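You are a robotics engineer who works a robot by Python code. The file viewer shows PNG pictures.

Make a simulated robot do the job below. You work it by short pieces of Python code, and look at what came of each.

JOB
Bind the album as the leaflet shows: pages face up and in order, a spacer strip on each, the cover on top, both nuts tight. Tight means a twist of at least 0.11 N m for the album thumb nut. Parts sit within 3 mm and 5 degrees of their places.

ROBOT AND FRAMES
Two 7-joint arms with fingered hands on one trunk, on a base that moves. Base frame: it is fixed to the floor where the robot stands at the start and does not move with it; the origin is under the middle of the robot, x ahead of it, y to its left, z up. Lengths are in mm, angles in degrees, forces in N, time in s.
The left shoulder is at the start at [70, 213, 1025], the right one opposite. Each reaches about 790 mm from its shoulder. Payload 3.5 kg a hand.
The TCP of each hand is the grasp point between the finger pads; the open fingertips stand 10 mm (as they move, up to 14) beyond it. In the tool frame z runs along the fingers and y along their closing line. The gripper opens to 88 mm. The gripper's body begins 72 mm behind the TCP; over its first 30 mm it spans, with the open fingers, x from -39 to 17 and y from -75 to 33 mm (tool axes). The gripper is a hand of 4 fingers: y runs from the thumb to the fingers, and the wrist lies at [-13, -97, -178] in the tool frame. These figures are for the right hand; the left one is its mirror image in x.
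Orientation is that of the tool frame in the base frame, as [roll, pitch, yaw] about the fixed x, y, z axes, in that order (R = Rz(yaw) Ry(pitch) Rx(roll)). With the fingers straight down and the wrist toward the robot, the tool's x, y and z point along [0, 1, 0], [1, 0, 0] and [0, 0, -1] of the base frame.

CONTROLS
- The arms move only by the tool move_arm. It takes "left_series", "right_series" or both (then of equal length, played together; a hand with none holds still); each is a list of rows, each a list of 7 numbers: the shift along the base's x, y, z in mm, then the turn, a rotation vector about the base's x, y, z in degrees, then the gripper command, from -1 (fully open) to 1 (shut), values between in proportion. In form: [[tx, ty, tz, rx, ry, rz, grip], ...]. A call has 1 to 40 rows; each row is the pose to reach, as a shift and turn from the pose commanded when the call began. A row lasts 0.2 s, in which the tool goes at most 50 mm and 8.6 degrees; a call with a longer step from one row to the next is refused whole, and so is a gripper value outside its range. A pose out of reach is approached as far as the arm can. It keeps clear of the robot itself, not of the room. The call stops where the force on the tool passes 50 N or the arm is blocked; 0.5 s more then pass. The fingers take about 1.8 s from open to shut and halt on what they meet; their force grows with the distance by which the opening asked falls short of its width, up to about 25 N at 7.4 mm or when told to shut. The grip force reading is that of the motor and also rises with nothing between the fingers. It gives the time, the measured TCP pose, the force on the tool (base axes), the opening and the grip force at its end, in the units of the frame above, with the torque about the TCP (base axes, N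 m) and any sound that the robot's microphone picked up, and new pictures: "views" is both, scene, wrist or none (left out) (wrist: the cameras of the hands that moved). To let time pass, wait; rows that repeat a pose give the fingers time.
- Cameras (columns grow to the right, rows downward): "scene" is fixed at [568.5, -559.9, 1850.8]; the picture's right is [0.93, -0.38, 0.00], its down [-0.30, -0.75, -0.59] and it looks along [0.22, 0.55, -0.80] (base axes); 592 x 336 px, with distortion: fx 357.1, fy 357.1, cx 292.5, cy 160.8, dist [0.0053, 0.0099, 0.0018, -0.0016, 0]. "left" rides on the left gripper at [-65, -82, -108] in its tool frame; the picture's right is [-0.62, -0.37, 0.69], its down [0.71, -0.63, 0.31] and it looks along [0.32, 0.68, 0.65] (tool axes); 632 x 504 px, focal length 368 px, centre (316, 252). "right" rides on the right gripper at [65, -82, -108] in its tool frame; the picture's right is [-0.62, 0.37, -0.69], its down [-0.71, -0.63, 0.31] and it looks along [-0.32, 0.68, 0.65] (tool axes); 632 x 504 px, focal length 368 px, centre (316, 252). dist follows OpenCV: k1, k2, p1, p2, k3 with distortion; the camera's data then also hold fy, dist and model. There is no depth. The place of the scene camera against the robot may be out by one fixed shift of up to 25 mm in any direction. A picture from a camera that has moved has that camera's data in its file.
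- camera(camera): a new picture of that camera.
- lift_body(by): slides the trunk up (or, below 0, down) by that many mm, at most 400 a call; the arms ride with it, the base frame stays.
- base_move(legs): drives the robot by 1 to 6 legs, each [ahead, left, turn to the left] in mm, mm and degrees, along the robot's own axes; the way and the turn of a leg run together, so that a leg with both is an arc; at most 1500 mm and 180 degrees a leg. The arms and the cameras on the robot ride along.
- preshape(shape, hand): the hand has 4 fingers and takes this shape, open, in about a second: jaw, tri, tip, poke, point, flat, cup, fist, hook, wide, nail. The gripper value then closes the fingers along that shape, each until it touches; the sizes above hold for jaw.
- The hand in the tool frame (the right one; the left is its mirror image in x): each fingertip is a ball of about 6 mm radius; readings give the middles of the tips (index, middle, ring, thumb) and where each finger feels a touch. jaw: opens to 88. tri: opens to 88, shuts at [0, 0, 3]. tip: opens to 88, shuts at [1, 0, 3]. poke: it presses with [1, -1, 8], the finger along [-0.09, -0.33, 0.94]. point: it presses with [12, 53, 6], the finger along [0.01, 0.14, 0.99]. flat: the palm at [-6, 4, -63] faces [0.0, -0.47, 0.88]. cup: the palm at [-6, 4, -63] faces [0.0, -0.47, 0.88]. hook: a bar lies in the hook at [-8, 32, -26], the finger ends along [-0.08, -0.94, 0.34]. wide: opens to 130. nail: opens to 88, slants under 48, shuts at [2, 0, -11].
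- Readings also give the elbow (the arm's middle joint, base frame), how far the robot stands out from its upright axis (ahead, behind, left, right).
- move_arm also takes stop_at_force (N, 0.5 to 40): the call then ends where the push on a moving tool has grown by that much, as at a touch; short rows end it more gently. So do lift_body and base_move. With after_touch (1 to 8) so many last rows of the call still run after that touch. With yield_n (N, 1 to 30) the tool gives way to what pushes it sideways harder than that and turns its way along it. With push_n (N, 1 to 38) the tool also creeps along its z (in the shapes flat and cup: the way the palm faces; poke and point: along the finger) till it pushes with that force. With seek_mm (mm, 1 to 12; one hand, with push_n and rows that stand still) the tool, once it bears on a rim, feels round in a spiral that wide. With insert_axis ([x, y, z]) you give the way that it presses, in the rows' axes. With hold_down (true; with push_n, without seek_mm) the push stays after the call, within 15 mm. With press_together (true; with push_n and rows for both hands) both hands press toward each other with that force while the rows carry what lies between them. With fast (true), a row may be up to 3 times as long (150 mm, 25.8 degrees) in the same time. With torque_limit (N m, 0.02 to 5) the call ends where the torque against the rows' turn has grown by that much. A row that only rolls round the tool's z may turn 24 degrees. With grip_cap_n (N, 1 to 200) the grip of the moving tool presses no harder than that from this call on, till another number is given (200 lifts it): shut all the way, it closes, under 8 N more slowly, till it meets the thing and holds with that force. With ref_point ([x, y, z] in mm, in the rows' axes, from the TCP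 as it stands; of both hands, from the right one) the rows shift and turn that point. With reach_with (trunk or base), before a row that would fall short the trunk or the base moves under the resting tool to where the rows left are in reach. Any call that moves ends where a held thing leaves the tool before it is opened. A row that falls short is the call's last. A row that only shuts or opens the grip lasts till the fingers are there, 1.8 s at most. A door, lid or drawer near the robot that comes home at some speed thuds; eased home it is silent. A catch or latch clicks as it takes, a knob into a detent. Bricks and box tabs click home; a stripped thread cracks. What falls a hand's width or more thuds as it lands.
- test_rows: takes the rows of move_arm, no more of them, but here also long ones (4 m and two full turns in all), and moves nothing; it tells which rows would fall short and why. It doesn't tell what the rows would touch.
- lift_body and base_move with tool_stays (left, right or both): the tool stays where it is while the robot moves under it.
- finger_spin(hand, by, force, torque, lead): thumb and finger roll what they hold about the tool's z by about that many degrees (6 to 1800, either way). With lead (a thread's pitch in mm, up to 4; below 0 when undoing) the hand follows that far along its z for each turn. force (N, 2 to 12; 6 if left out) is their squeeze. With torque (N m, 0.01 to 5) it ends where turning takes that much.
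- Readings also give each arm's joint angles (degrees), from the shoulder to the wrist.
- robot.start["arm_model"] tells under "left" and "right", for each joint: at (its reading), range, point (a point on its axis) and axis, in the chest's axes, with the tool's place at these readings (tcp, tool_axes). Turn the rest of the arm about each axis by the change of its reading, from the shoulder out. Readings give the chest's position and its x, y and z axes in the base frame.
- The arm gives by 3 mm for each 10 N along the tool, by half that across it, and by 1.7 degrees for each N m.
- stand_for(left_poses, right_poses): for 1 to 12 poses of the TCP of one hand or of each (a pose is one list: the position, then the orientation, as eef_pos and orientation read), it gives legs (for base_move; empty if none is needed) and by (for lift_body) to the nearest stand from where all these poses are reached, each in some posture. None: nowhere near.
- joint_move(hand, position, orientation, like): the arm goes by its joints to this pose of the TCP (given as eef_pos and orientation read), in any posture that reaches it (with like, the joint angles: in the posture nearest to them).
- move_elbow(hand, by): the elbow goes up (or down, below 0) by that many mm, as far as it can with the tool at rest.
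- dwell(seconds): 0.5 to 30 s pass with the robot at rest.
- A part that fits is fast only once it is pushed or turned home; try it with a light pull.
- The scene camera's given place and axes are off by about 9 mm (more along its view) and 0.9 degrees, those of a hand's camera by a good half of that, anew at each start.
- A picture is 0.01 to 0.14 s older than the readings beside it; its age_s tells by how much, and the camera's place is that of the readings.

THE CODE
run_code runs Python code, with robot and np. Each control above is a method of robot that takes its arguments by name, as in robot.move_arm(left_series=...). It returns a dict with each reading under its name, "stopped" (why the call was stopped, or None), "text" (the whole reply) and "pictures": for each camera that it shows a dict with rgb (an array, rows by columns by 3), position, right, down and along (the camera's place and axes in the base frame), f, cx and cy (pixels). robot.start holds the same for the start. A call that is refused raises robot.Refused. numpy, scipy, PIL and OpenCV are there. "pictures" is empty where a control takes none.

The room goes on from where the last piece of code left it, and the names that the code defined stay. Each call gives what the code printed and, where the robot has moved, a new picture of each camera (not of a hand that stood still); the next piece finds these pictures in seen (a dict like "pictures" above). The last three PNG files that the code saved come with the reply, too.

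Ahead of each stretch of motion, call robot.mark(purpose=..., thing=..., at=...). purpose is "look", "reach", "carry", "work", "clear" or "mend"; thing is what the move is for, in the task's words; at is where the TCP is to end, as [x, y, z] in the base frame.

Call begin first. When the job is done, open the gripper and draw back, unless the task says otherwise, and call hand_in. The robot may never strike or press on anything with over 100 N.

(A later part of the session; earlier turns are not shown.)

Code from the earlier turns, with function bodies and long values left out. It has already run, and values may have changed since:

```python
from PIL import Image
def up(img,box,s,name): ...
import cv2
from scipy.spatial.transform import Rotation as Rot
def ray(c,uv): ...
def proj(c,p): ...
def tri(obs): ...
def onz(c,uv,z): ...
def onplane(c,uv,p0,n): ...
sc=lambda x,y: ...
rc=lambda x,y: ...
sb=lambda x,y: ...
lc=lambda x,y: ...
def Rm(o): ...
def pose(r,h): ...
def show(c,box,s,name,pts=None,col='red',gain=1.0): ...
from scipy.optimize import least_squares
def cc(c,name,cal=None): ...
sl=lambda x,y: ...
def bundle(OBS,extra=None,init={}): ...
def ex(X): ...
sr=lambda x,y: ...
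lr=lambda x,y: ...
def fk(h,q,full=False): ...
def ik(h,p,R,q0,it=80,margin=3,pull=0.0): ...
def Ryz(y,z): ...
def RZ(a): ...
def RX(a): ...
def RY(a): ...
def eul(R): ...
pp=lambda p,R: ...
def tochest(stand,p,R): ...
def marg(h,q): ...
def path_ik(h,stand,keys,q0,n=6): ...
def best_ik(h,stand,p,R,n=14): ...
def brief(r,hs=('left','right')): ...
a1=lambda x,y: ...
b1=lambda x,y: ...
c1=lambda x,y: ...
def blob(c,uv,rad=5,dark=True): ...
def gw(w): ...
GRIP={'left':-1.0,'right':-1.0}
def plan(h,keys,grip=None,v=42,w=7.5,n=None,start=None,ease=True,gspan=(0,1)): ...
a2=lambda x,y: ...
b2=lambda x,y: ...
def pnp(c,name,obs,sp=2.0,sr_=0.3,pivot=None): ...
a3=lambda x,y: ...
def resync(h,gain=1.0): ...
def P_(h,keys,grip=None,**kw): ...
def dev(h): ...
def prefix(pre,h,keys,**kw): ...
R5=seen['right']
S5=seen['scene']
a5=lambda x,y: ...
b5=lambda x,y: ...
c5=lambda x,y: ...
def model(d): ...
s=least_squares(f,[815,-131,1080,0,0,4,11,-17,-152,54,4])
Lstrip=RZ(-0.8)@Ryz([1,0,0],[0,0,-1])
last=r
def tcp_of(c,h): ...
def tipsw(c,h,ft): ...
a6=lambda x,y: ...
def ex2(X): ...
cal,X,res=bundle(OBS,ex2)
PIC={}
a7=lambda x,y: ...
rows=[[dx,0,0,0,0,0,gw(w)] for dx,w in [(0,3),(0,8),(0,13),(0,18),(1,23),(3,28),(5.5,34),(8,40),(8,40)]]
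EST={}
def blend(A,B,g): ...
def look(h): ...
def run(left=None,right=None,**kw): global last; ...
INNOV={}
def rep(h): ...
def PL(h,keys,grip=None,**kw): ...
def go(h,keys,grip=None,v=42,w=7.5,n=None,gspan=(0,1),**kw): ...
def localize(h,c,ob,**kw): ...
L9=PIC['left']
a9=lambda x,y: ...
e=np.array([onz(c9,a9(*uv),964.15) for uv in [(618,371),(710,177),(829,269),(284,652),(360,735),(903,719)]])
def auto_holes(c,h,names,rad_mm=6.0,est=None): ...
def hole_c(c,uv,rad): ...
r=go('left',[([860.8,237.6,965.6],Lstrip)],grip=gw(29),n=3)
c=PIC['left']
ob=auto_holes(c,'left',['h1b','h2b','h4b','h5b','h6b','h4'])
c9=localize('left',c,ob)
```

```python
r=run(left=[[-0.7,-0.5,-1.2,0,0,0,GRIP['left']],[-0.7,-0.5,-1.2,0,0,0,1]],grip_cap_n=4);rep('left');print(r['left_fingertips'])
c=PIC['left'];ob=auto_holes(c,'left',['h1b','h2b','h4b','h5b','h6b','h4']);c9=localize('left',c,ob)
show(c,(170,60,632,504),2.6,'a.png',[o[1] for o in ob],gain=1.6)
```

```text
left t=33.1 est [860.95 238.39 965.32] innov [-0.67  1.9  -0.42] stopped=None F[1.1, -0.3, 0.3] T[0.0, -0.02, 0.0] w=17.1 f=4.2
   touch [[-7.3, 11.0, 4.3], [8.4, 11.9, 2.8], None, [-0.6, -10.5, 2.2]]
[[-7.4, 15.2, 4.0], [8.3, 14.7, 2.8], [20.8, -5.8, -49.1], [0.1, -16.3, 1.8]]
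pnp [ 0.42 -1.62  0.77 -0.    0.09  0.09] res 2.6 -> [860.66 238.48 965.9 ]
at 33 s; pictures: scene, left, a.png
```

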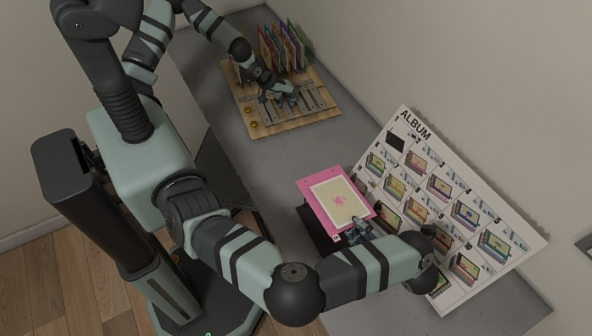

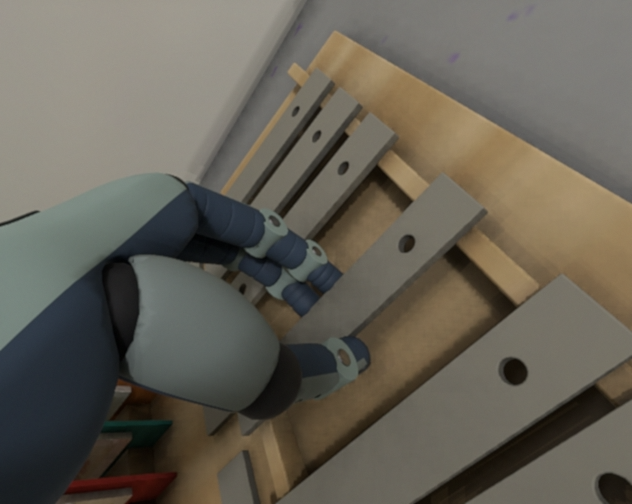

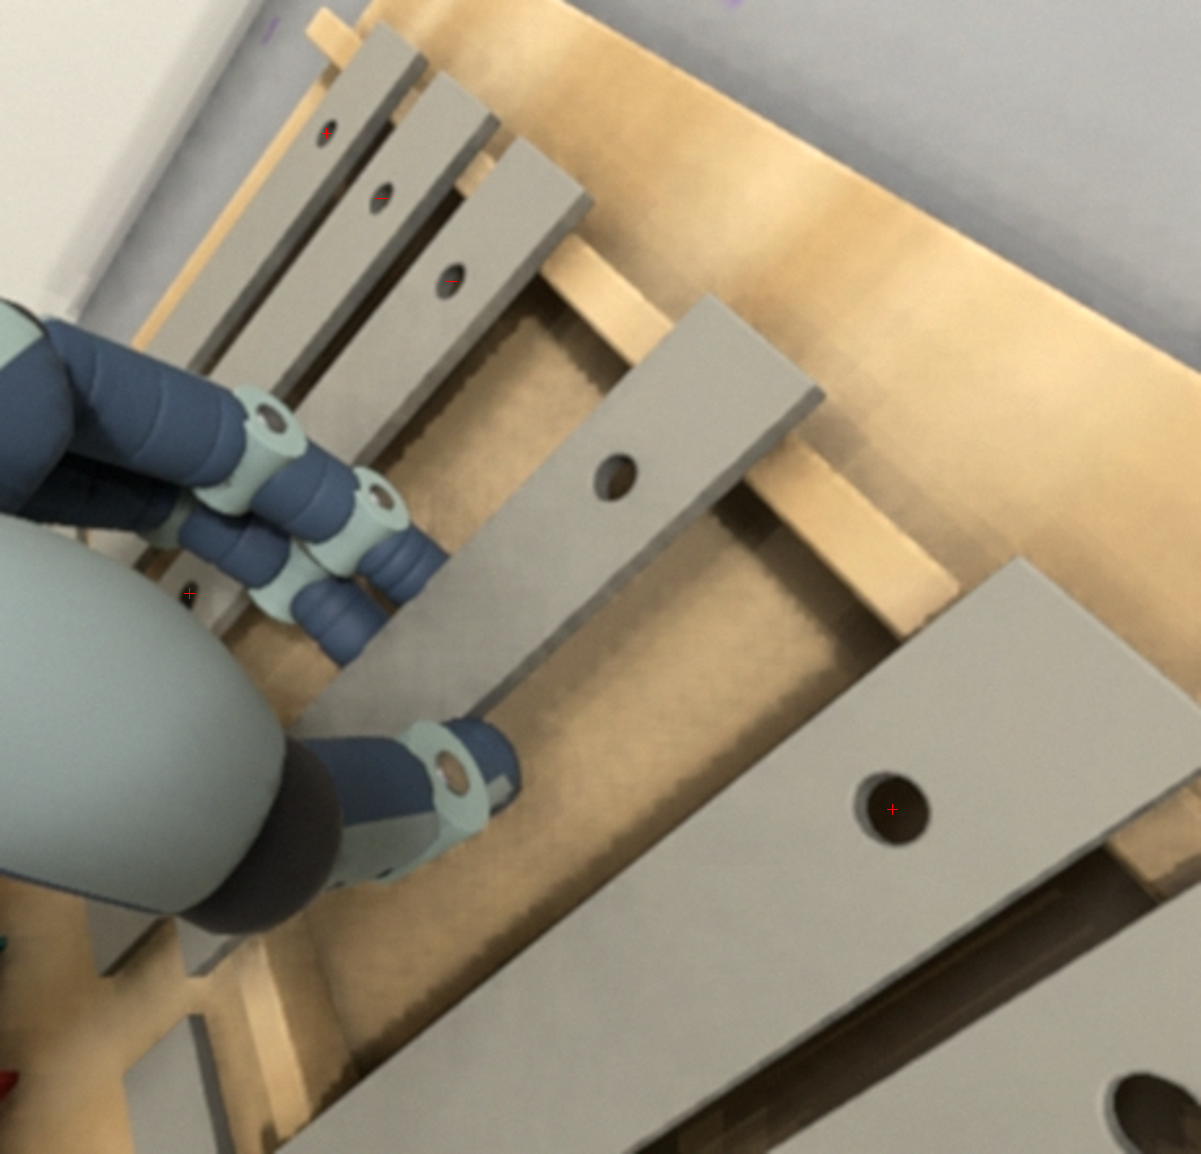

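```python
Lref=PIC['left'];Lref_pose=EST['left']
pR5,RR5=tcp_of(R5,'right')
Rp=Rot.from_rotvec(np.radians(s.x[3:6])).as_matrix()
PAGE=(RR5.T@(s.x[:3]-pR5),RR5.T@Rp);print(PAGE[0],Rot.from_matrix(PAGE[1]).as_rotvec(degrees=True))
def hand_for(obj,po,Ro):
    R=Ro@obj[1].T;return np.array(po,float)-R@obj[0],R
POST=np.array([815.5,-132.25,1010.0]);YAW=3.68
kR=hand_for(PAGE,POST+[0,0,35],RZ(YAW)@RX(-3));print(kR[0])
Lobs=RZ(-45)@Ryz([1,0,0],[0,0,-1]);pobs=np.array([828,-35,1025.])
p0,R0=EST['left']
robot.mark(purpose='carry',thing='spacer strip',at=list(pobs))
CMD=EST
rowsL=prefix([[0,0,6],[0,0,16]],'left',[(p0+[-2,-25,50],R0),(pobs,Lobs)],v=34)
rowsR=PL('right',[kR],n=len(rowsL))
print(robot.test_rows(left_series=rowsL,right_series=rowsR)['text'])
r=run(left=rowsL,right=rowsR);rep('left');rep('right');print(r['left_joint angles'],r['right_joint angles'])
```

```text
[  8.04   2.1  150.83] [89.79 10.71  1.22]
[ 832.78 -281.98 1055.04]
every row is in reach
left fingertips at the last pose, as now bent (base frame): [[832.0, -49.0, 1019.0], [842.0, -39.0, 1020.0], [837.0, -15.0, 1072.0], [815.0, -22.0, 1021.0]]
right fingertips at the last pose, as now bent (base frame): [[838.0, -279.0, 1050.0], [822.0, -281.0, 1049.0], [810.0, -286.0, 1049.0], [830.0, -280.0, 1063.0]]
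left t=36.4 est [ 828.1   -35.75 1022.47] innov [ 0.2  -1.5  -5.05] stopped=None F[-0.4, -0.2, 1.0] T[-0.02, 0.03, -0.01] w=17.2 f=3.5
   touch [[-7.3, 9.5, 2.2], [7.9, 9.9, 3.4], None, [-0.2, -11.6, 2.8]]
right t=36.4 est [ 832.96 -282.32 1055.03] innov [ 0.72 -1.36 -0.02] stopped=None F[-0.1, 0.0, -0.6] T[-0.02, -0.01, 0.02] w=1.7 f=24.8
   touch [[5.8, 3.5, 2.5], [-9.0, 2.3, 2.6], [-22.8, 1.3, 0.3], [-0.8, -4.2, 2.2]]
[125.9, 2.4, 66.9, 104.8, 35.7, -0.3, -36.7] [170.1, 75.8, 4.8, 88.5, 71.6, -62.9, 7.8]
at 36 s; pictures: scene, right, left
```

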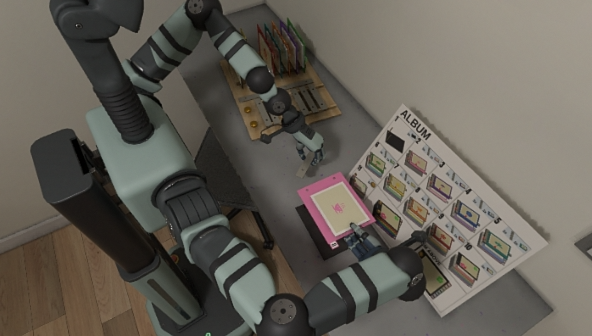

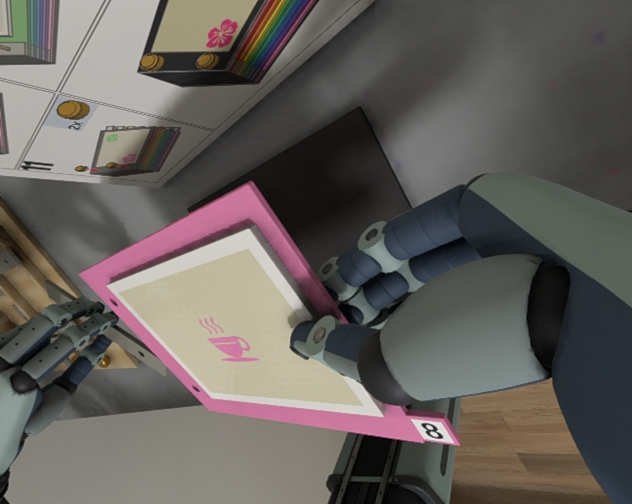

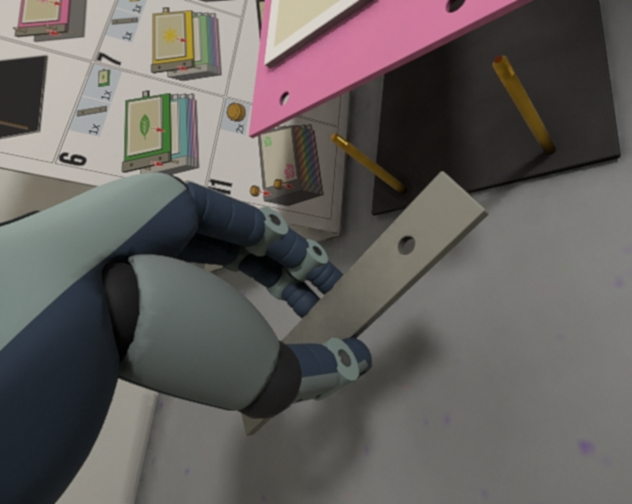

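```python
L10,R10=seen['left'],seen['right']
show(L10,(240,0,632,230),3.8,'a.png',proj(cc(L10,'left'),np.array([X[k] for k in ['pt1','pt2','pb1','pb2','c1','c2']])),gain=1.6)
a=show(L10,(485,45,535,95),14,None,gain=1.8);b=show(L10,(322,120,372,170),14,None,gain=1.8)
def side(ims,name):
    im=Image.new('RGB',(sum(i.width for i in ims),max(i.height for i in ims)));x=0
    for i in ims: im.paste(i,(x,0));x+=i.width
    im.save(name)
side([a,b],'b.png')
```

```text
at 36 s; pictures: a.png, b.png
```

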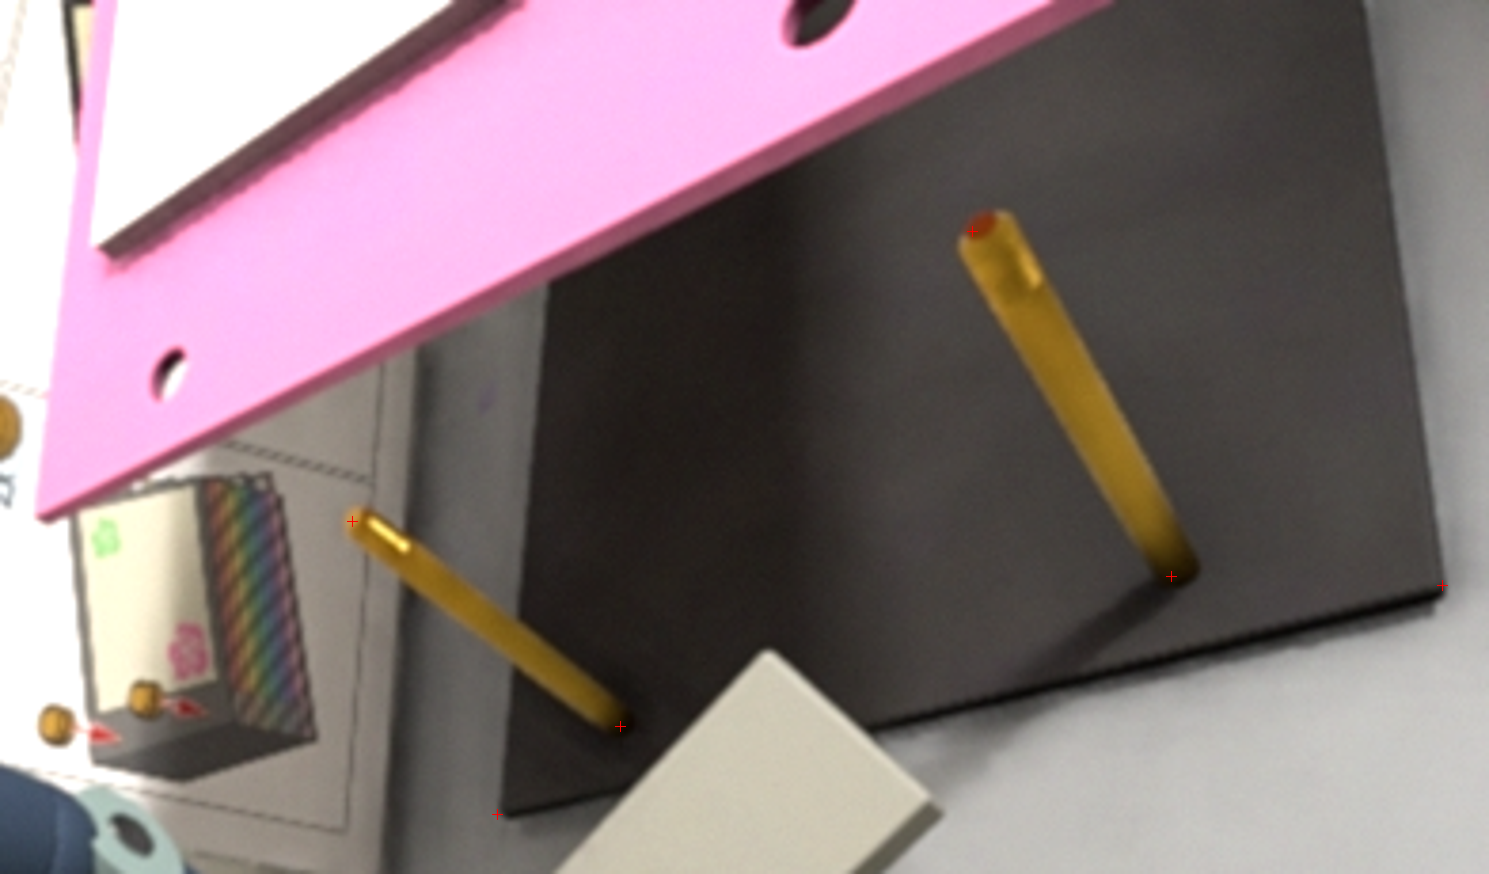

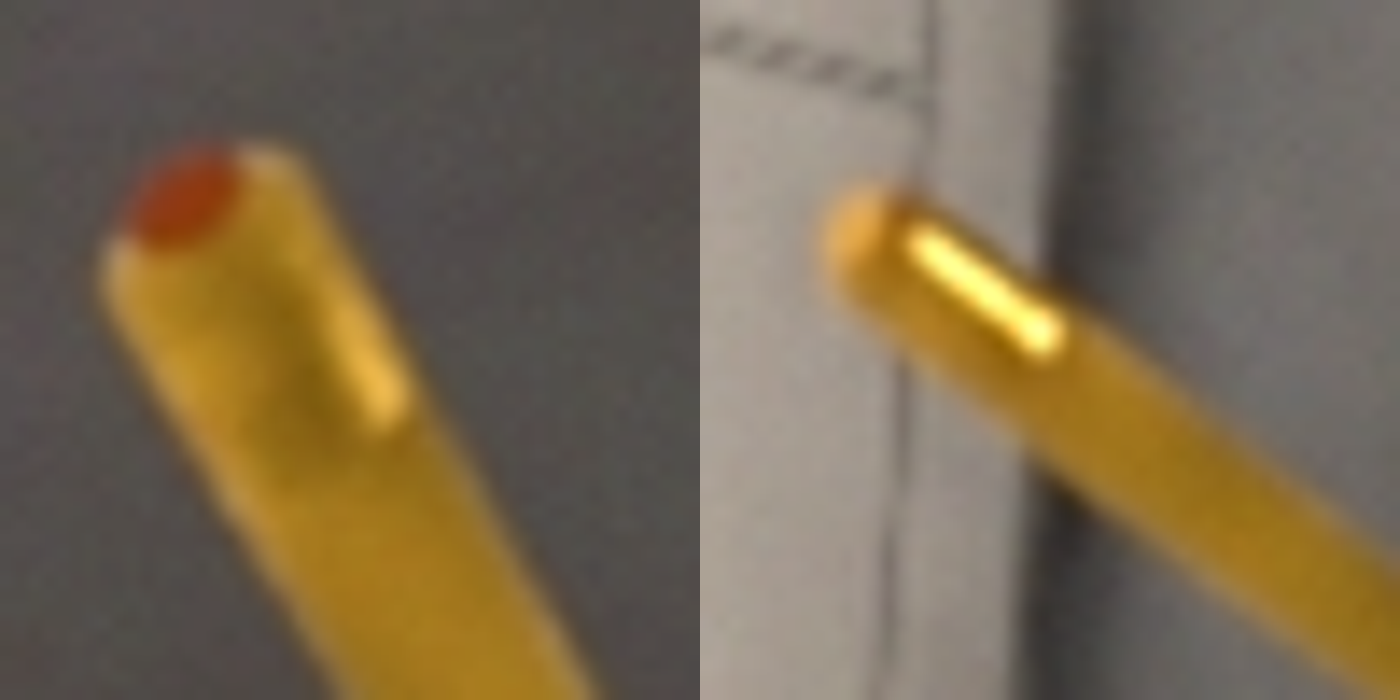

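```python
a10=lambda x,y:(240+x/3.8,y/3.8)
L10c=cc(L10,'left')
def albm(H,e=11): return {'t1':[-40,0,H],'t2':[40,0,H],'b1':[-40,0,0],'b2':[40,0,0],'c1':[-65,e,0],'c2':[65,e,0],'c3':[65,e-170,0],'c4':[-65,e-170,0]}
obA={'t1':(498.3,59.3),'t2':(333.1,136.6),'b1':a10(1176,567),'b2':a10(618,720),'c1':a10(1443,590),'c2':a10(504,813)}
sg={'t1':.3,'t2':.3,'b1':.8,'b2':.8,'c1':.5,'c2':.5}
def f(x):
    M=albm(x[6],x[7]);Ra=Rot.from_rotvec(np.radians(x[3:6])).as_matrix()
    return np.r_[np.ravel([(proj(L10c,x[:3]+Ra@np.array(M[k]))-obA[k])/sg[k] for k in obA]),x[3:5]/0.2,(x[7]-11)/1]
sa=least_squares(f,[815,-132,942,0,0,3.7,68,11]);print(sa.x,sa.fun)
d=np.linalg.norm(X['pb1']+[0,0,40]-L10c['position'])
print('shaft dia',np.linalg.norm(np.cross(ray(L10c,a10(1051,400))[1],ray(L10c,a10(1104,375))[1]))*d)
# page in the right camera, by sub-pixel edges
def edge_pts(c,cam,A,B,inward,n=14,half=4.0,t0=.06,t1=.94,score=None):
    """find the colour step across the projected 3D segment A-B; inward is a 3D direction pointing into the part"""
    from scipy.ndimage import map_coordinates
    img=c['rgb'].astype(float);out=[]
    for t in np.linspace(t0,t1,n):
        Q=A+(B-A)*t;uv=proj(cam,Q);tg=proj(cam,Q+(B-A)*1e-3)-uv;tg/=np.linalg.norm(tg);nn=np.array([-tg[1],tg[0]])
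        if (proj(cam,Q+inward*.1)-uv)@nn<0: nn=-nn
        if not(half+2<uv[0]<img.shape[1]-half-2 and half+2<uv[1]<img.shape[0]-half-2): continue
        ss=np.arange(-half,half+.01,.25);prof=0
        for o in (-1.5,0,1.5):
            pts=uv+np.outer(ss,nn)+o*tg-.5
            prof=prof+np.stack([map_coordinates(img[...,k],[pts[:,1],pts[:,0]],order=1) for k in range(3)],1)/3
        gsz=np.linalg.norm(prof[4:]-prof[:-4],axis=1) if score is None else score(prof[4:])-score(prof[:-4])
        i=np.argmax(gsz);lo,hi=max(i-4,0),min(i+5,len(gsz));wv=np.clip(gsz[lo:hi]-.5*gsz[i],0,None)
        if gsz[i]<6: continue
        out.append((uv+nn*(ss[2:-2][lo:hi]@wv/wv.sum()),gsz[i]))
    return out
R10c=cc(R10,'right')
show(R10,(65,170,280,430),5,'a.png',gain=1.2)
```

```text
[ 814.74 -132.83  942.06   -0.28    0.02    3.91   68.11   11.35] [-0.61  0.65  0.82 -1.6   1.11  1.34  2.63  1.32  0.22 -1.32 -2.93  1.55 -1.42  0.09  0.35]
shaft dia 5.223295414074843
at 36 s; pictures: a.png
```

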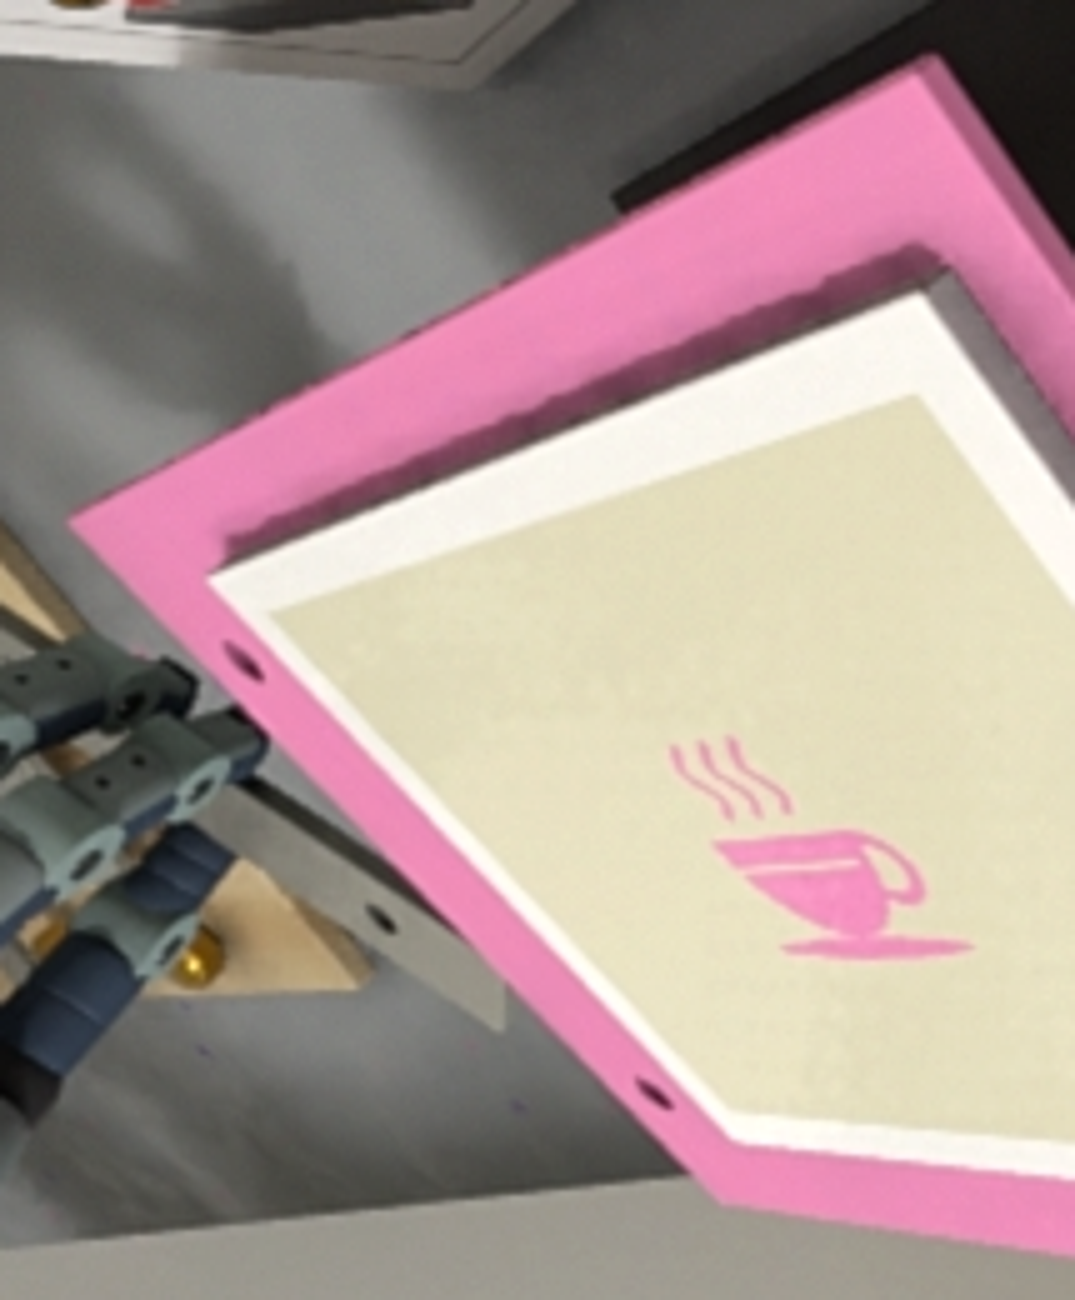

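```python
ar=lambda x,y:(65+x/5,170+y/5)
obR={'TL':ar(67,522),'BL':ar(722,1203),'TR':ar(922,67),'H2':ar(244,660),'H1':ar(654,1093),'sTL':ar(207,577),'sBL':ar(735,1141),'sTR':ar(921,291)}
obL={'TL':a10(37,511),'H2':a10(169,373),'sTL':a10(91,243)}
def f(x):
    M=model(x[6:11]);Rp=Rot.from_rotvec(np.radians(x[3:6])).as_matrix()
    return np.r_[np.ravel([proj(R10c,x[:3]+Rp@np.array(M[k]))-obR[k] for k in obR]),np.ravel([proj(L10c,x[:3]+x[11:14]+Rp@np.array(M[k]))-obL[k] for k in obL]),(x[6]-11)/1,(x[10]-4)/.3,x[11:14]/4]*3
s2=least_squares(f,[815,-131,1040,0,0,4,11,-17,-152,54,4,0,0,0]);print(s2.x,s2.fun)
```

```text
[ 816.75 -129.7  1036.22   -4.31   -2.82    3.53   10.    -19.46 -151.43   51.28    4.1    -2.59   -2.91    5.98] [ 2.26 -2.03 -5.36 -7.16 -2.18 -3.89 -0.92 -1.75 -6.89 -7.68  1.97  5.79  9.93 13.91  1.22  2.98 -6.9  -0.93  0.15 -4.46  6.72  6.04 -3.01  1.   -1.94 -2.18
  4.48]
at 36 s; pictures: none, as the robot has not moved
```

```python
def model(d):
    e,sl0,sl1,swT,swB,sh,Lp,W=d
    return {'TL':[W,e,0],'BL':[-W,e,0],'TR':[W,e-Lp,0],'BR':[-W,e-Lp,0],'H2':[40,0,0],'H1':[-40,0,0],'sTL':[swT,sl0,sh],'sBL':[-swB,sl0,sh],'sTR':[swT,sl1,sh],'sBR':[-swB,sl1,sh]}
ob5={'TL':a5(70,597),'BL':a5(707,1316),'TR':a5(978,93),'BR':b5(562,409),'H2':a5(244,738),'H1':a5(643,1196),'sTL':a5(213,648),'sBL':a5(724,1242),'sTR':a5(971,314),'sBR':b5(322,240)}
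obS={'TL':c5(485,122),'BL':c5(90,268),'H2':c5(430,178),'H1':c5(188,267),'TR':c5(824,588),'sTL':c5(512,213),'sBL':c5(221,323),'sTR':c5(774,580),'sBR':c5(478,718)}
R5c=cc(R5,'right');S5c=cc(S5,'scene')
def f(x):
    M={k:np.array(v) for k,v in model(x[12:20]).items()};Rp=Rot.from_rotvec(np.radians(x[3:6])).as_matrix();Rq=Rot.from_rotvec(np.radians(x[9:12])).as_matrix()
    return np.r_[np.ravel([proj(R10c,x[:3]+Rp@M[k])-obR[k] for k in obR])*3,np.ravel([proj(L10c,x[:3]+x[20:23]+Rp@M[k])-obL[k] for k in obL])*3,
      np.ravel([proj(R5c,x[6:9]+Rq@M[k])-ob5[k] for k in ob5])*3,np.ravel([proj(S5c,x[6:9]+Rq@M[k])+x[23:25]-obS[k] for k in obS])*4,(x[12]-11)/1,(x[17]-4)/.5,x[20:23]/2]
s2=least_squares(f,[815,-131,1040,0,0,4,813,-130,1082,0,7,5,11,-17,-152,54,50,4,170,65,0,0,0,0,0]);print(s2.x,s2.fun)
```

```text
[ 817.47 -135.83 1039.09   -5.69   -2.93    3.54  812.79 -130.98 1082.64   -0.65    7.52    5.68   10.71  -22.63 -152.95   52.94   42.57    4.31  170.6
   64.77    3.01   -1.64   -0.97    0.51   -0.25] [ 1.04 -1.12  0.54 -0.31 -1.    0.46 -0.1   0.51 -0.16 -0.08 -1.3   0.38 -0.23  0.43  1.26 -0.51 -0.83  1.24 -0.15 -0.97  1.03 -0.14  1.46 -1.51 -0.7   0.25
 -1.01  1.    2.45 -1.12 -0.3   0.93 -1.53  0.46 -0.15 -0.92  0.19  0.47 -0.16  0.39 -0.24 -0.29 -1.49  1.49  1.51 -0.49 -0.11  0.15  0.56  0.07 -0.77  1.7
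  0.07  0.16  0.95 -0.13  0.9  -0.68 -1.61 -2.26 -0.29  0.61  1.5  -0.82 -0.49]
at 36 s; pictures: none, as the robot has not moved
```

```python
PM={k:np.array(v,float) for k,v in model([10.9,-22.7,-153,53,42.7,4.1,170,65]).items()}
def fit_page(c,cam,pose0,h,prior=None,halves=(9,4,2.5),M=None,dbg=None,holes=('H1','H2'),sleeve=True):
    M=M or PM;po,Ro=pose0;img=c['rgb'].astype(float)
    ex_,ey_=np.array([1.,0,0]),np.array([0,1.,0])
    if h=='right': E=[('TL','BL',-ey_,.03,.97,0),('TL','TR',-ex_,.03,.97,0),('BL','BR',ex_,.03,.95,0),('sTL','sBL',-ey_,.05,.95,1),('sTL','sTR',-ex_,.05,.95,1),('sBL','sBR',ex_,.05,.93,1),('sTR','sBR',ey_,.03,.2,1)]
    else: E=[('TL','TR',-ex_,.02,.7,0),('sTL','sBL',-ey_,.05,.95,1),('sTL','sTR',-ex_,.03,.7,1)]
    if not sleeve: E=[e for e in E if not e[5]]
    for it,half in enumerate(halves):
        W={k:po+Ro@v for k,v in M.items()};D=[]
        col=np.median([img[int(np.clip(v,0,503)),int(np.clip(u,0,631))] for u,v in proj(cam,np.array([po+Ro@[x,y,0] for x in (-25,-10,10,25,55) for y in (-3,3)]))],axis=0)
        for a,b,inw,t0,t1,wh in E:
            sc_=(lambda p:p.min(1)) if wh else (lambda p:-np.linalg.norm(p-col,axis=1))
            for uv,g in edge_pts(c,cam,W[a],W[b],Ro@inw,n=12 if t1-t0>.5 else 4,half=half,t0=t0,t1=t1,score=sc_): D.append((a,b,uv))
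        Hh=[]
        if it>0 or h=='left':
          for k in holes:
            uv=proj(cam,W[k]);d=(W[k]-cam['position'])@cam['along'];rad=(6.0 if it else 8.)*cam['f']/d
            if rad*.7<uv[0]<632-rad*.7 and rad*.7<uv[1]<504-rad*.7:
                if h=='right': continue
                try: Hh.append((k,hole_c(c,uv,rad)))
                except Exception as e_: pass
        A=np.array([M[d[0]] for d in D]);B=np.array([M[d[1]] for d in D]);U=np.array([d[2] for d in D])
        def f(x):
            Rr_=Rot.from_rotvec(np.radians(x[3:])).as_matrix()@Ro;pp_=po+x[:3]
            a=proj(cam,pp_+A@Rr_.T);b=proj(cam,pp_+(A+.3*(B-A))@Rr_.T);t=b-a;t/=np.linalg.norm(t,axis=1)[:,None]
            r=list(((U-a)[:,0]*t[:,1]-(U-a)[:,1]*t[:,0])/.5)
            for k,uv in Hh: r+=list((proj(cam,pp_+Rr_@M[k])-uv)/.25)
            if prior is not None: r+=list(Rot.from_matrix(Rr_@prior[0].T).as_rotvec(degrees=True)/prior[1])
            return np.array(r)
        s_=least_squares(f,np.zeros(6),loss='cauchy',f_scale=1.5 if it else 4)
        po=po+s_.x[:3];Ro=Rot.from_rotvec(np.radians(s_.x[3:])).as_matrix()@Ro
    q=(np.median(np.abs(s_.fun)).round(2),int((np.abs(s_.fun)>2).sum()),len(s_.fun))
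    if dbg is not None: dbg+=[d[2] for d in D]+[u for k,u in Hh]
    return (po,Ro),q
def rv(R,ref=None): return Rot.from_matrix(R if ref is None else ref.T@R).as_rotvec(degrees=True)
g0=(s2.x[:3],Rot.from_rotvec(np.radians(s2.x[3:6])).as_matrix())
d1=[];pr,q=fit_page(R10,R10c,g0,'right',dbg=d1);print(pr[0],rv(pr[1]),q)
d2=[];pl,q=fit_page(L10,L10c,(pr[0]+[3,-1.6,-1],pr[1]),'left',prior=(pr[1],0.3),dbg=d2);print(pl[0],rv(pl[1]),q)
pr5,q=fit_page(R5,R5c,(s2.x[6:9],Rot.from_rotvec(np.radians(s2.x[9:12])).as_matrix()),'right');print(pr5[0],rv(pr5[1]),q)
side([show(R10,(65,170,420,450),2,None,np.array(d1)),show(L10,(240,0,520,150),2.5,None,np.array(d2))],'a.png')
```

```text
[ 817.26 -135.24 1039.16] [-5.64 -2.92  3.58] (np.float64(0.16), 0, 76)
[ 824.11 -140.37 1036.01] [-5.61 -3.27  3.71] (np.float64(0.24), 1, 25)
[ 812.92 -131.   1082.85] [-0.64  7.36  5.64] (np.float64(0.14), 0, 76)
at 36 s; pictures: a.png
```

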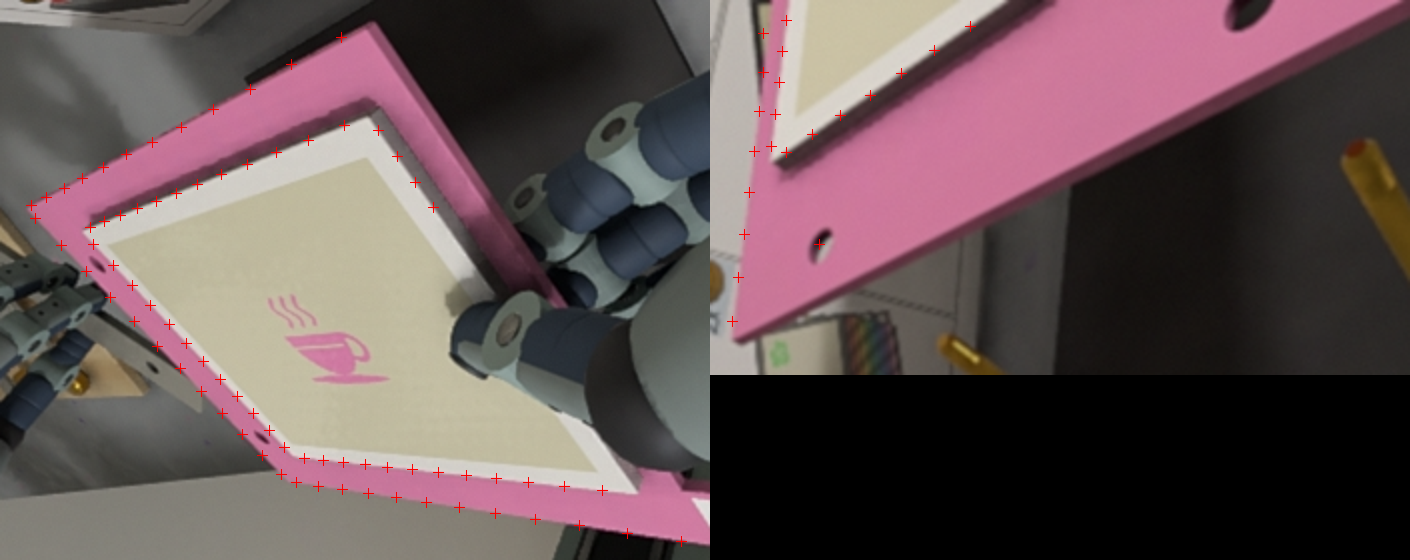

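```python
def key_obj(h,cur,tgt):
    Q=tgt[1]@cur[1].T;p,R=EST[h];return (np.array(tgt[0])+Q@(p-cur[0]),Q@R)
robot.mark(purpose='carry',thing='pink page 8',at=[828,-278,985])
TIP=np.array([814.74,-132.83,942.06])+Rot.from_rotvec(np.radians(sa.x[3:6])).apply([0,0,68.1]);print(TIP)
AY=3.85
cur=(np.array([820.5,-137.4,1038.1]),pr[1]);tgt=(TIP+[0,0,11],RZ(AY)@RX(-5))
pgR=(tcp_of(R10,'right')[1].T@(pr[0]-tcp_of(R10,'right')[0]),tcp_of(R10,'right')[1].T@pr[1])
r=go('right',[key_obj('right',cur,tgt)],v=7,w=1.5)
def see_page(guessL,show_=True,M=None,sleeve=True):
    global pgR
    cR=look('right');cL=look('left');p,R=tcp_of(cR,'right');d1=[];d2=[]
    pr,q1=fit_page(cR,cc(cR,'right'),(p+R@pgR[0],R@pgR[1]),'right',dbg=d1,M=M,sleeve=sleeve);pgR=(R.T@(pr[0]-p),R.T@pr[1])
    pl,q2=fit_page(cL,cc(cL,'left'),(np.array(guessL,float),pr[1]),'left',prior=(pr[1],0.25),dbg=d2,M=M,sleeve=sleeve)
    print('in hand',pgR[0],rv(pgR[1],RX(90)),'| R',pr[0],rv(pr[1],RZ(AY)),q1,'| L',pl[0],rv(pl[1],RZ(AY)),q2)
    for k,sx in (('H1',-40),('H2',40)): print('  ',k,'- tip',RZ(AY).T@(pl[0]+pl[1]@PM[k]-TIP)-[sx,0,0])
    if show_: show(cL,(260,0,600,200),3,'a.png',np.array(d2),gain=1.3)
    return pr,pl
pr,pl=see_page(tgt[0])
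```

```text
[ 814.75 -132.49 1010.16]
right t=37.8 est [ 828.43 -277.69 1036.01] innov [ 0.26 -0.62 -0.23] stopped=None F[0.0, 0.2, -0.6] T[-0.06, 0.0, -0.01] w=1.7 f=25.5
   touch [[5.6, 2.8, 3.2], [-8.8, 1.1, 3.3], [-23.1, 1.2, 0.1], [0.0, -5.1, 2.2]]
in hand [  7.73   7.81 149.94] [-2.81  4.83 -5.95] | R [ 811.62 -130.02 1020.96] [-5.35 -0.17 -0.07] (np.float64(0.15), 0, 76) | L [ 811.93 -130.55 1021.78] [-4.65 -0.38  0.36] (np.float64(0.31), 2, 34)
   H1 - tip [-2.69  1.87 11.37]
   H2 - tip [-2.69  2.39 11.87]
at 38 s; pictures: scene, right, a.png
```

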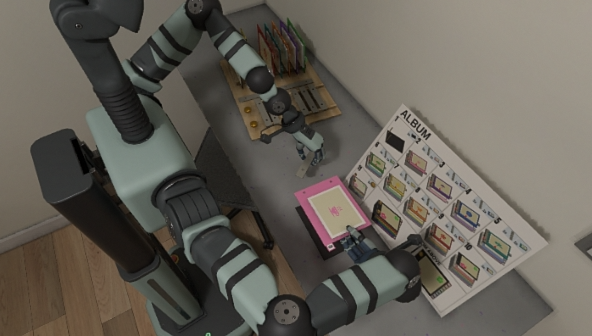

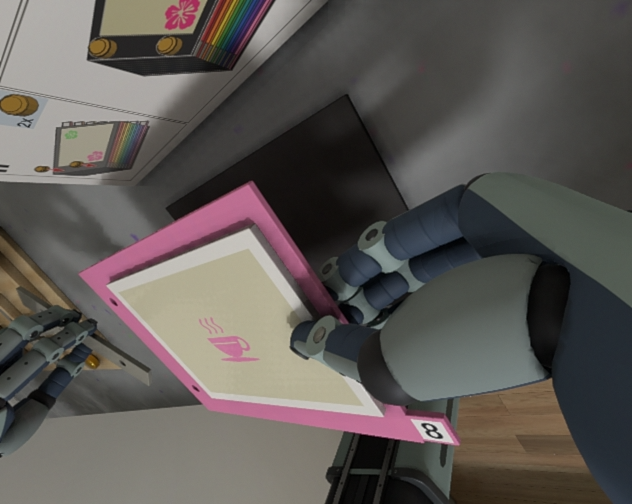

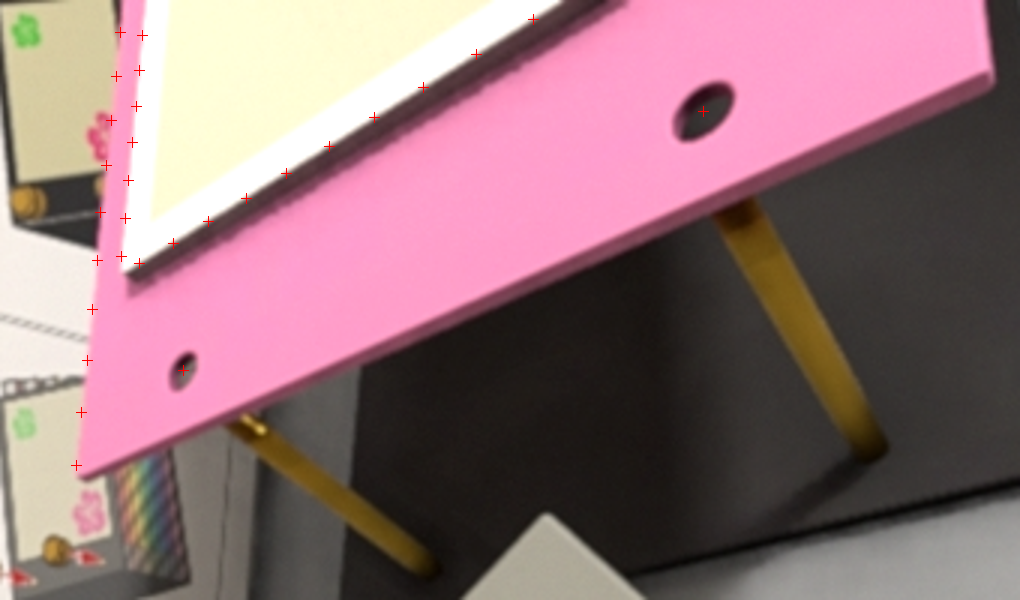

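```python
def drift(c0,c1,box):
    g=lambda c:cv2.cvtColor(c['rgb'],cv2.COLOR_RGB2GRAY).astype(np.float32)[box[1]:box[3],box[0]:box[2]]
    W=np.eye(2,3,dtype=np.float32)
    _,W=cv2.findTransformECC(g(c0),g(c1),W,cv2.MOTION_TRANSLATION,(3,50,1e-4),None,3);return W[:,2]
def drift_rep(c0,c1,box=(500,110,630,185),Pt=None):
    Pt=X['pb1'] if Pt is None else Pt
    return drift(c0,c1,box),proj(cc(c1,'left'),Pt)-proj(cc(c0,'left'),Pt)
print(drift_rep(L10,PIC['left']))
tgt=(TIP+[0,0,4.5],RZ(AY)@RX(-5))
cur=(pl[0],blend(pr,pl,.5)[1])
r=go('right',[key_obj('right',cur,tgt)],n=3)
pr,pl=see_page(tgt[0]);print(drift_rep(L10,PIC['left']))
```

```text
(array([ 0.41, -0.43], dtype=float32), array([ 0.38, -0.52]))
right t=38.7 est [ 830.94 -279.66 1028.93] innov [0.28 0.13 0.75] stopped=None F[0.2, -0.1, -2.0] T[-0.04, -0.04, -0.01] w=0.8 f=25.2
   touch [[4.7, 3.4, 3.2], [-9.6, 1.3, 3.0], [-22.8, 0.3, 0.0], [-0.5, -4.7, 1.5]]
in hand [  3.32   9.5  150.16] [-3.76  5.73 -4.43] | R [ 809.76 -131.87 1014.21] [-5.96  1.25  1.48] (np.float64(0.16), 0, 76) | L [ 809.83 -132.83 1014.17] [-5.24  0.98  1.93] (np.float64(0.32), 2, 36)
   H1 - tip [-4.9  -1.31  4.75]
   H2 - tip [-4.96  1.31  3.26]
(array([ 0.59, -0.58], dtype=float32), array([ 0.56, -0.41]))
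at 39 s; pictures: scene, right, a.png
```

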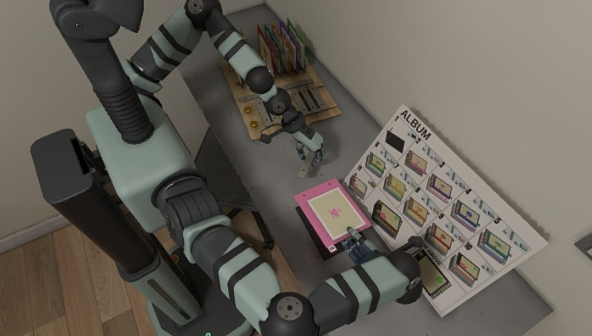

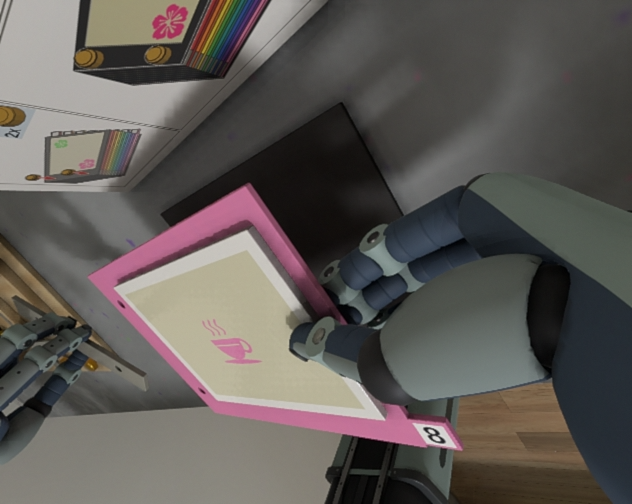

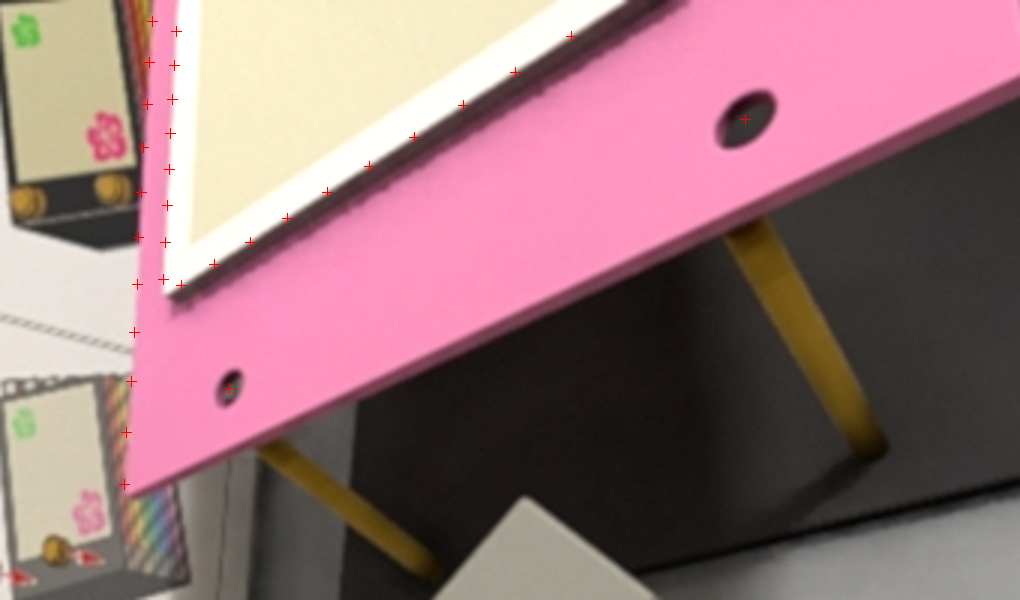

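```python
def inhand():
    global pgR
    cR=look('right');p,R=tcp_of(cR,'right')
    pr,q1=fit_page(cR,cc(cR,'right'),(p+R@pgR[0],R@pgR[1]),'right');pgR=(R.T@(pr[0]-p),R.T@pr[1]);return pgR[0],rv(pgR[1],RX(90))
for i in range(6):
    r=robot.dwell(seconds=0.5);last=r
    print(r['time'],*inhand(),r['right_gripper_width'],r['right_finger_force'],r['right_fingertips'],hole_c(look('left'),(402,240),16),r['left_finger_force'])
```

```text
39.2 [  4.33   9.96 149.99] [-3.95  5.67 -4.81] 0.8 25.0 [[4.1, 5.0, 3.3], [-9.0, 5.2, 3.4], [-23.4, 3.9, 0.1], [-0.2, -8.1, 2.1]] [403.68 240.65] 3.6
39.7 [  4.36   9.97 149.99] [-3.95  5.68 -4.83] 0.8 25.0 [[4.1, 5.0, 3.3], [-9.0, 5.2, 3.4], [-23.4, 3.9, 0.1], [-0.2, -8.1, 2.1]] [403.71 240.83] 3.6
40.2 [  4.35   9.96 149.97] [-3.95  5.67 -4.82] 0.8 25.0 [[4.1, 5.0, 3.3], [-9.0, 5.2, 3.4], [-23.4, 3.9, 0.1], [-0.2, -8.1, 2.1]] [404.79 244.78] 4.1
40.8 [  4.35   9.96 150.01] [-3.94  5.68 -4.82] 0.8 24.5 [[4.1, 5.0, 3.3], [-9.0, 5.2, 3.4], [-23.4, 3.9, 0.1], [-0.2, -8.1, 2.1]] [404.83 245.13] 4.8
41.3 [  4.37   9.96 149.98] [-3.95  5.67 -4.83] 0.8 24.7 [[4.1, 5.0, 3.3], [-9.0, 5.2, 3.4], [-23.4, 3.9, 0.1], [-0.2, -8.1, 2.1]] [408.89 243.8 ] 3.9
41.8 [  4.37   9.96 150.  ] [-3.95  5.67 -4.83] 0.8 25.2 [[4.1, 5.0, 3.3], [-9.0, 5.2, 3.4], [-23.4, 3.9, 0.1], [-0.2, -8.1, 2.1]] [408.97 243.85] 4.1
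at 42 s; pictures: scene
```

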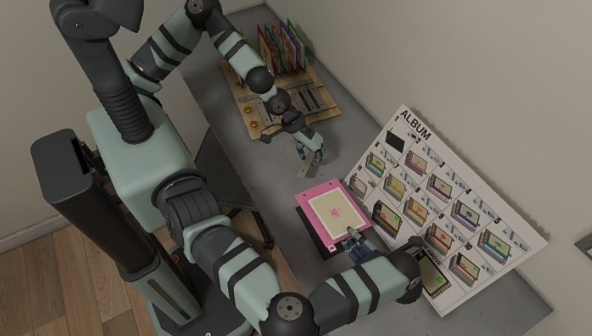

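```python
pr,pl=see_page(pl[0],False)
tgt=(TIP+[0,0,5],RZ(AY)@RX(-5))
cur=(pl[0],blend(pr,pl,.6)[1])
r=go('right',[key_obj('right',cur,tgt)],n=3)
pr,pl=see_page(tgt[0])
```

```text
in hand [  4.37   9.96 149.99] [-3.95  5.67 -4.83] | R [ 810.87 -131.78 1014.11] [-6.14  1.11  1.08] (np.float64(0.16), 0, 76) | L [ 811.1  -132.82 1013.78] [-5.41  0.67  1.6 ] (np.float64(0.37), 3, 36)
   H1 - tip [-3.65 -1.18  4.13]
   H2 - tip [-3.69  1.01  3.1 ]
right t=43.2 est [ 830.89 -279.88 1028.81] innov [-0.21  0.65  1.75] stopped=None F[-0.7, 0.4, -1.0] T[-0.07, 0.0, 0.0] w=0.8 f=25.1
   touch [[4.4, 3.0, 2.2], [-9.1, 2.6, 2.8], [-23.1, -0.5, -0.2], [-1.5, -5.2, 2.3]]
in hand [  4.68  11.56 149.83] [-4.57  5.7  -4.99] | R [ 814.92 -131.13 1014.52] [-6.26 -0.15 -0.61] (np.float64(0.15), 0, 76) | L [ 814.87 -131.86 1012.88] [-6.02 -0.17 -0.57] (np.float64(0.19), 2, 36)
   H1 - tip [0.16 1.01 2.59]
   H2 - tip [0.16 0.24 2.86]
at 43 s; pictures: scene, right, a.png
```

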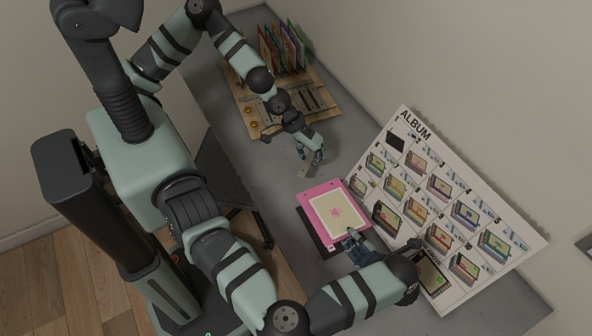

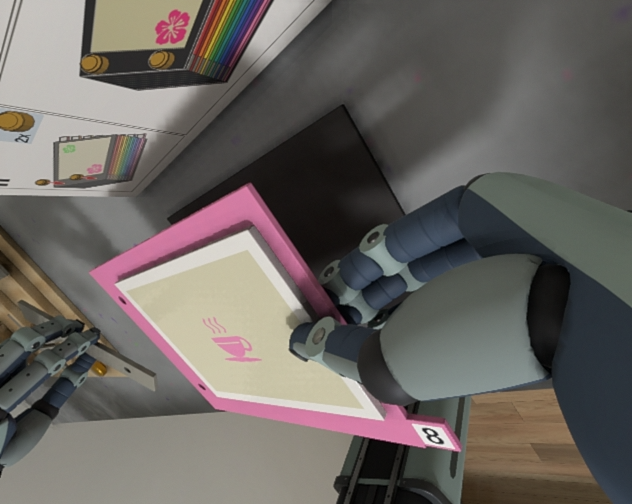

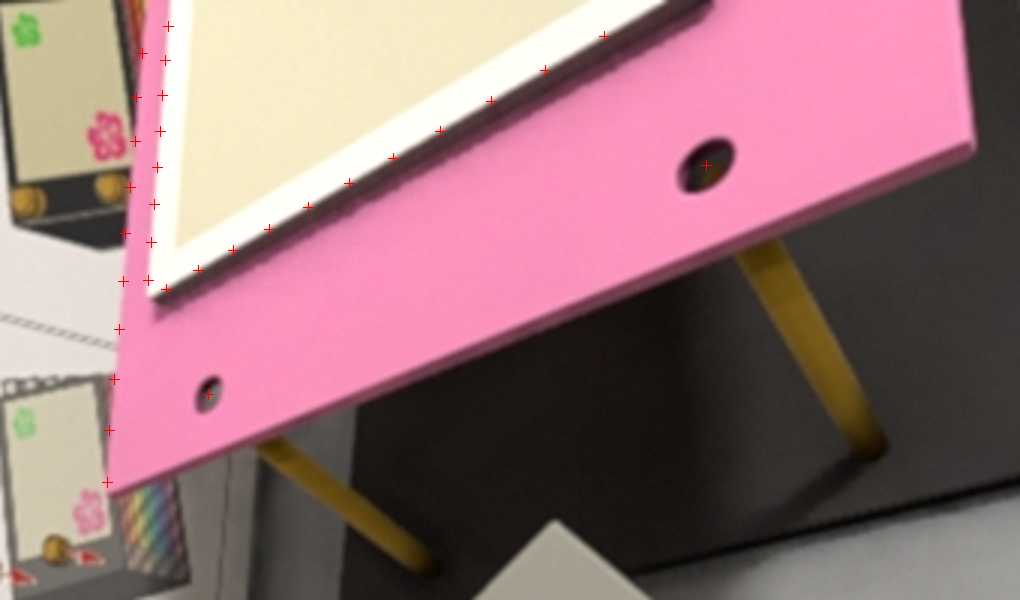

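```python
r=run(right=[[0,-0.5,-2,0,0,0,1],[0,-0.5,-5,0,0,0,1],[0,-0.5,-8,0,0,0,1],[0,-0.5,-11,0,0,0,1]],stop_at_force=4);rep('right')
print(*inhand())
show(look('left'),(260,0,600,200),3,'a.png',gain=1.3)
```

```text
right t=44.4 est [ 830.71 -280.45 1017.94] innov [-1.76 -0.66  1.25] stopped=None F[0.0, 0.8, -0.4] T[-0.02, -0.01, 0.01] w=0.7 f=25.0
   touch [[5.6, 3.2, 2.6], [-9.9, 0.8, 3.2], [-23.0, -0.2, 0.4], [-1.6, -4.7, 1.8]]
[  3.95   9.21 150.03] [-3.65  5.97 -4.74]
at 44 s; pictures: scene, right, a.png
```

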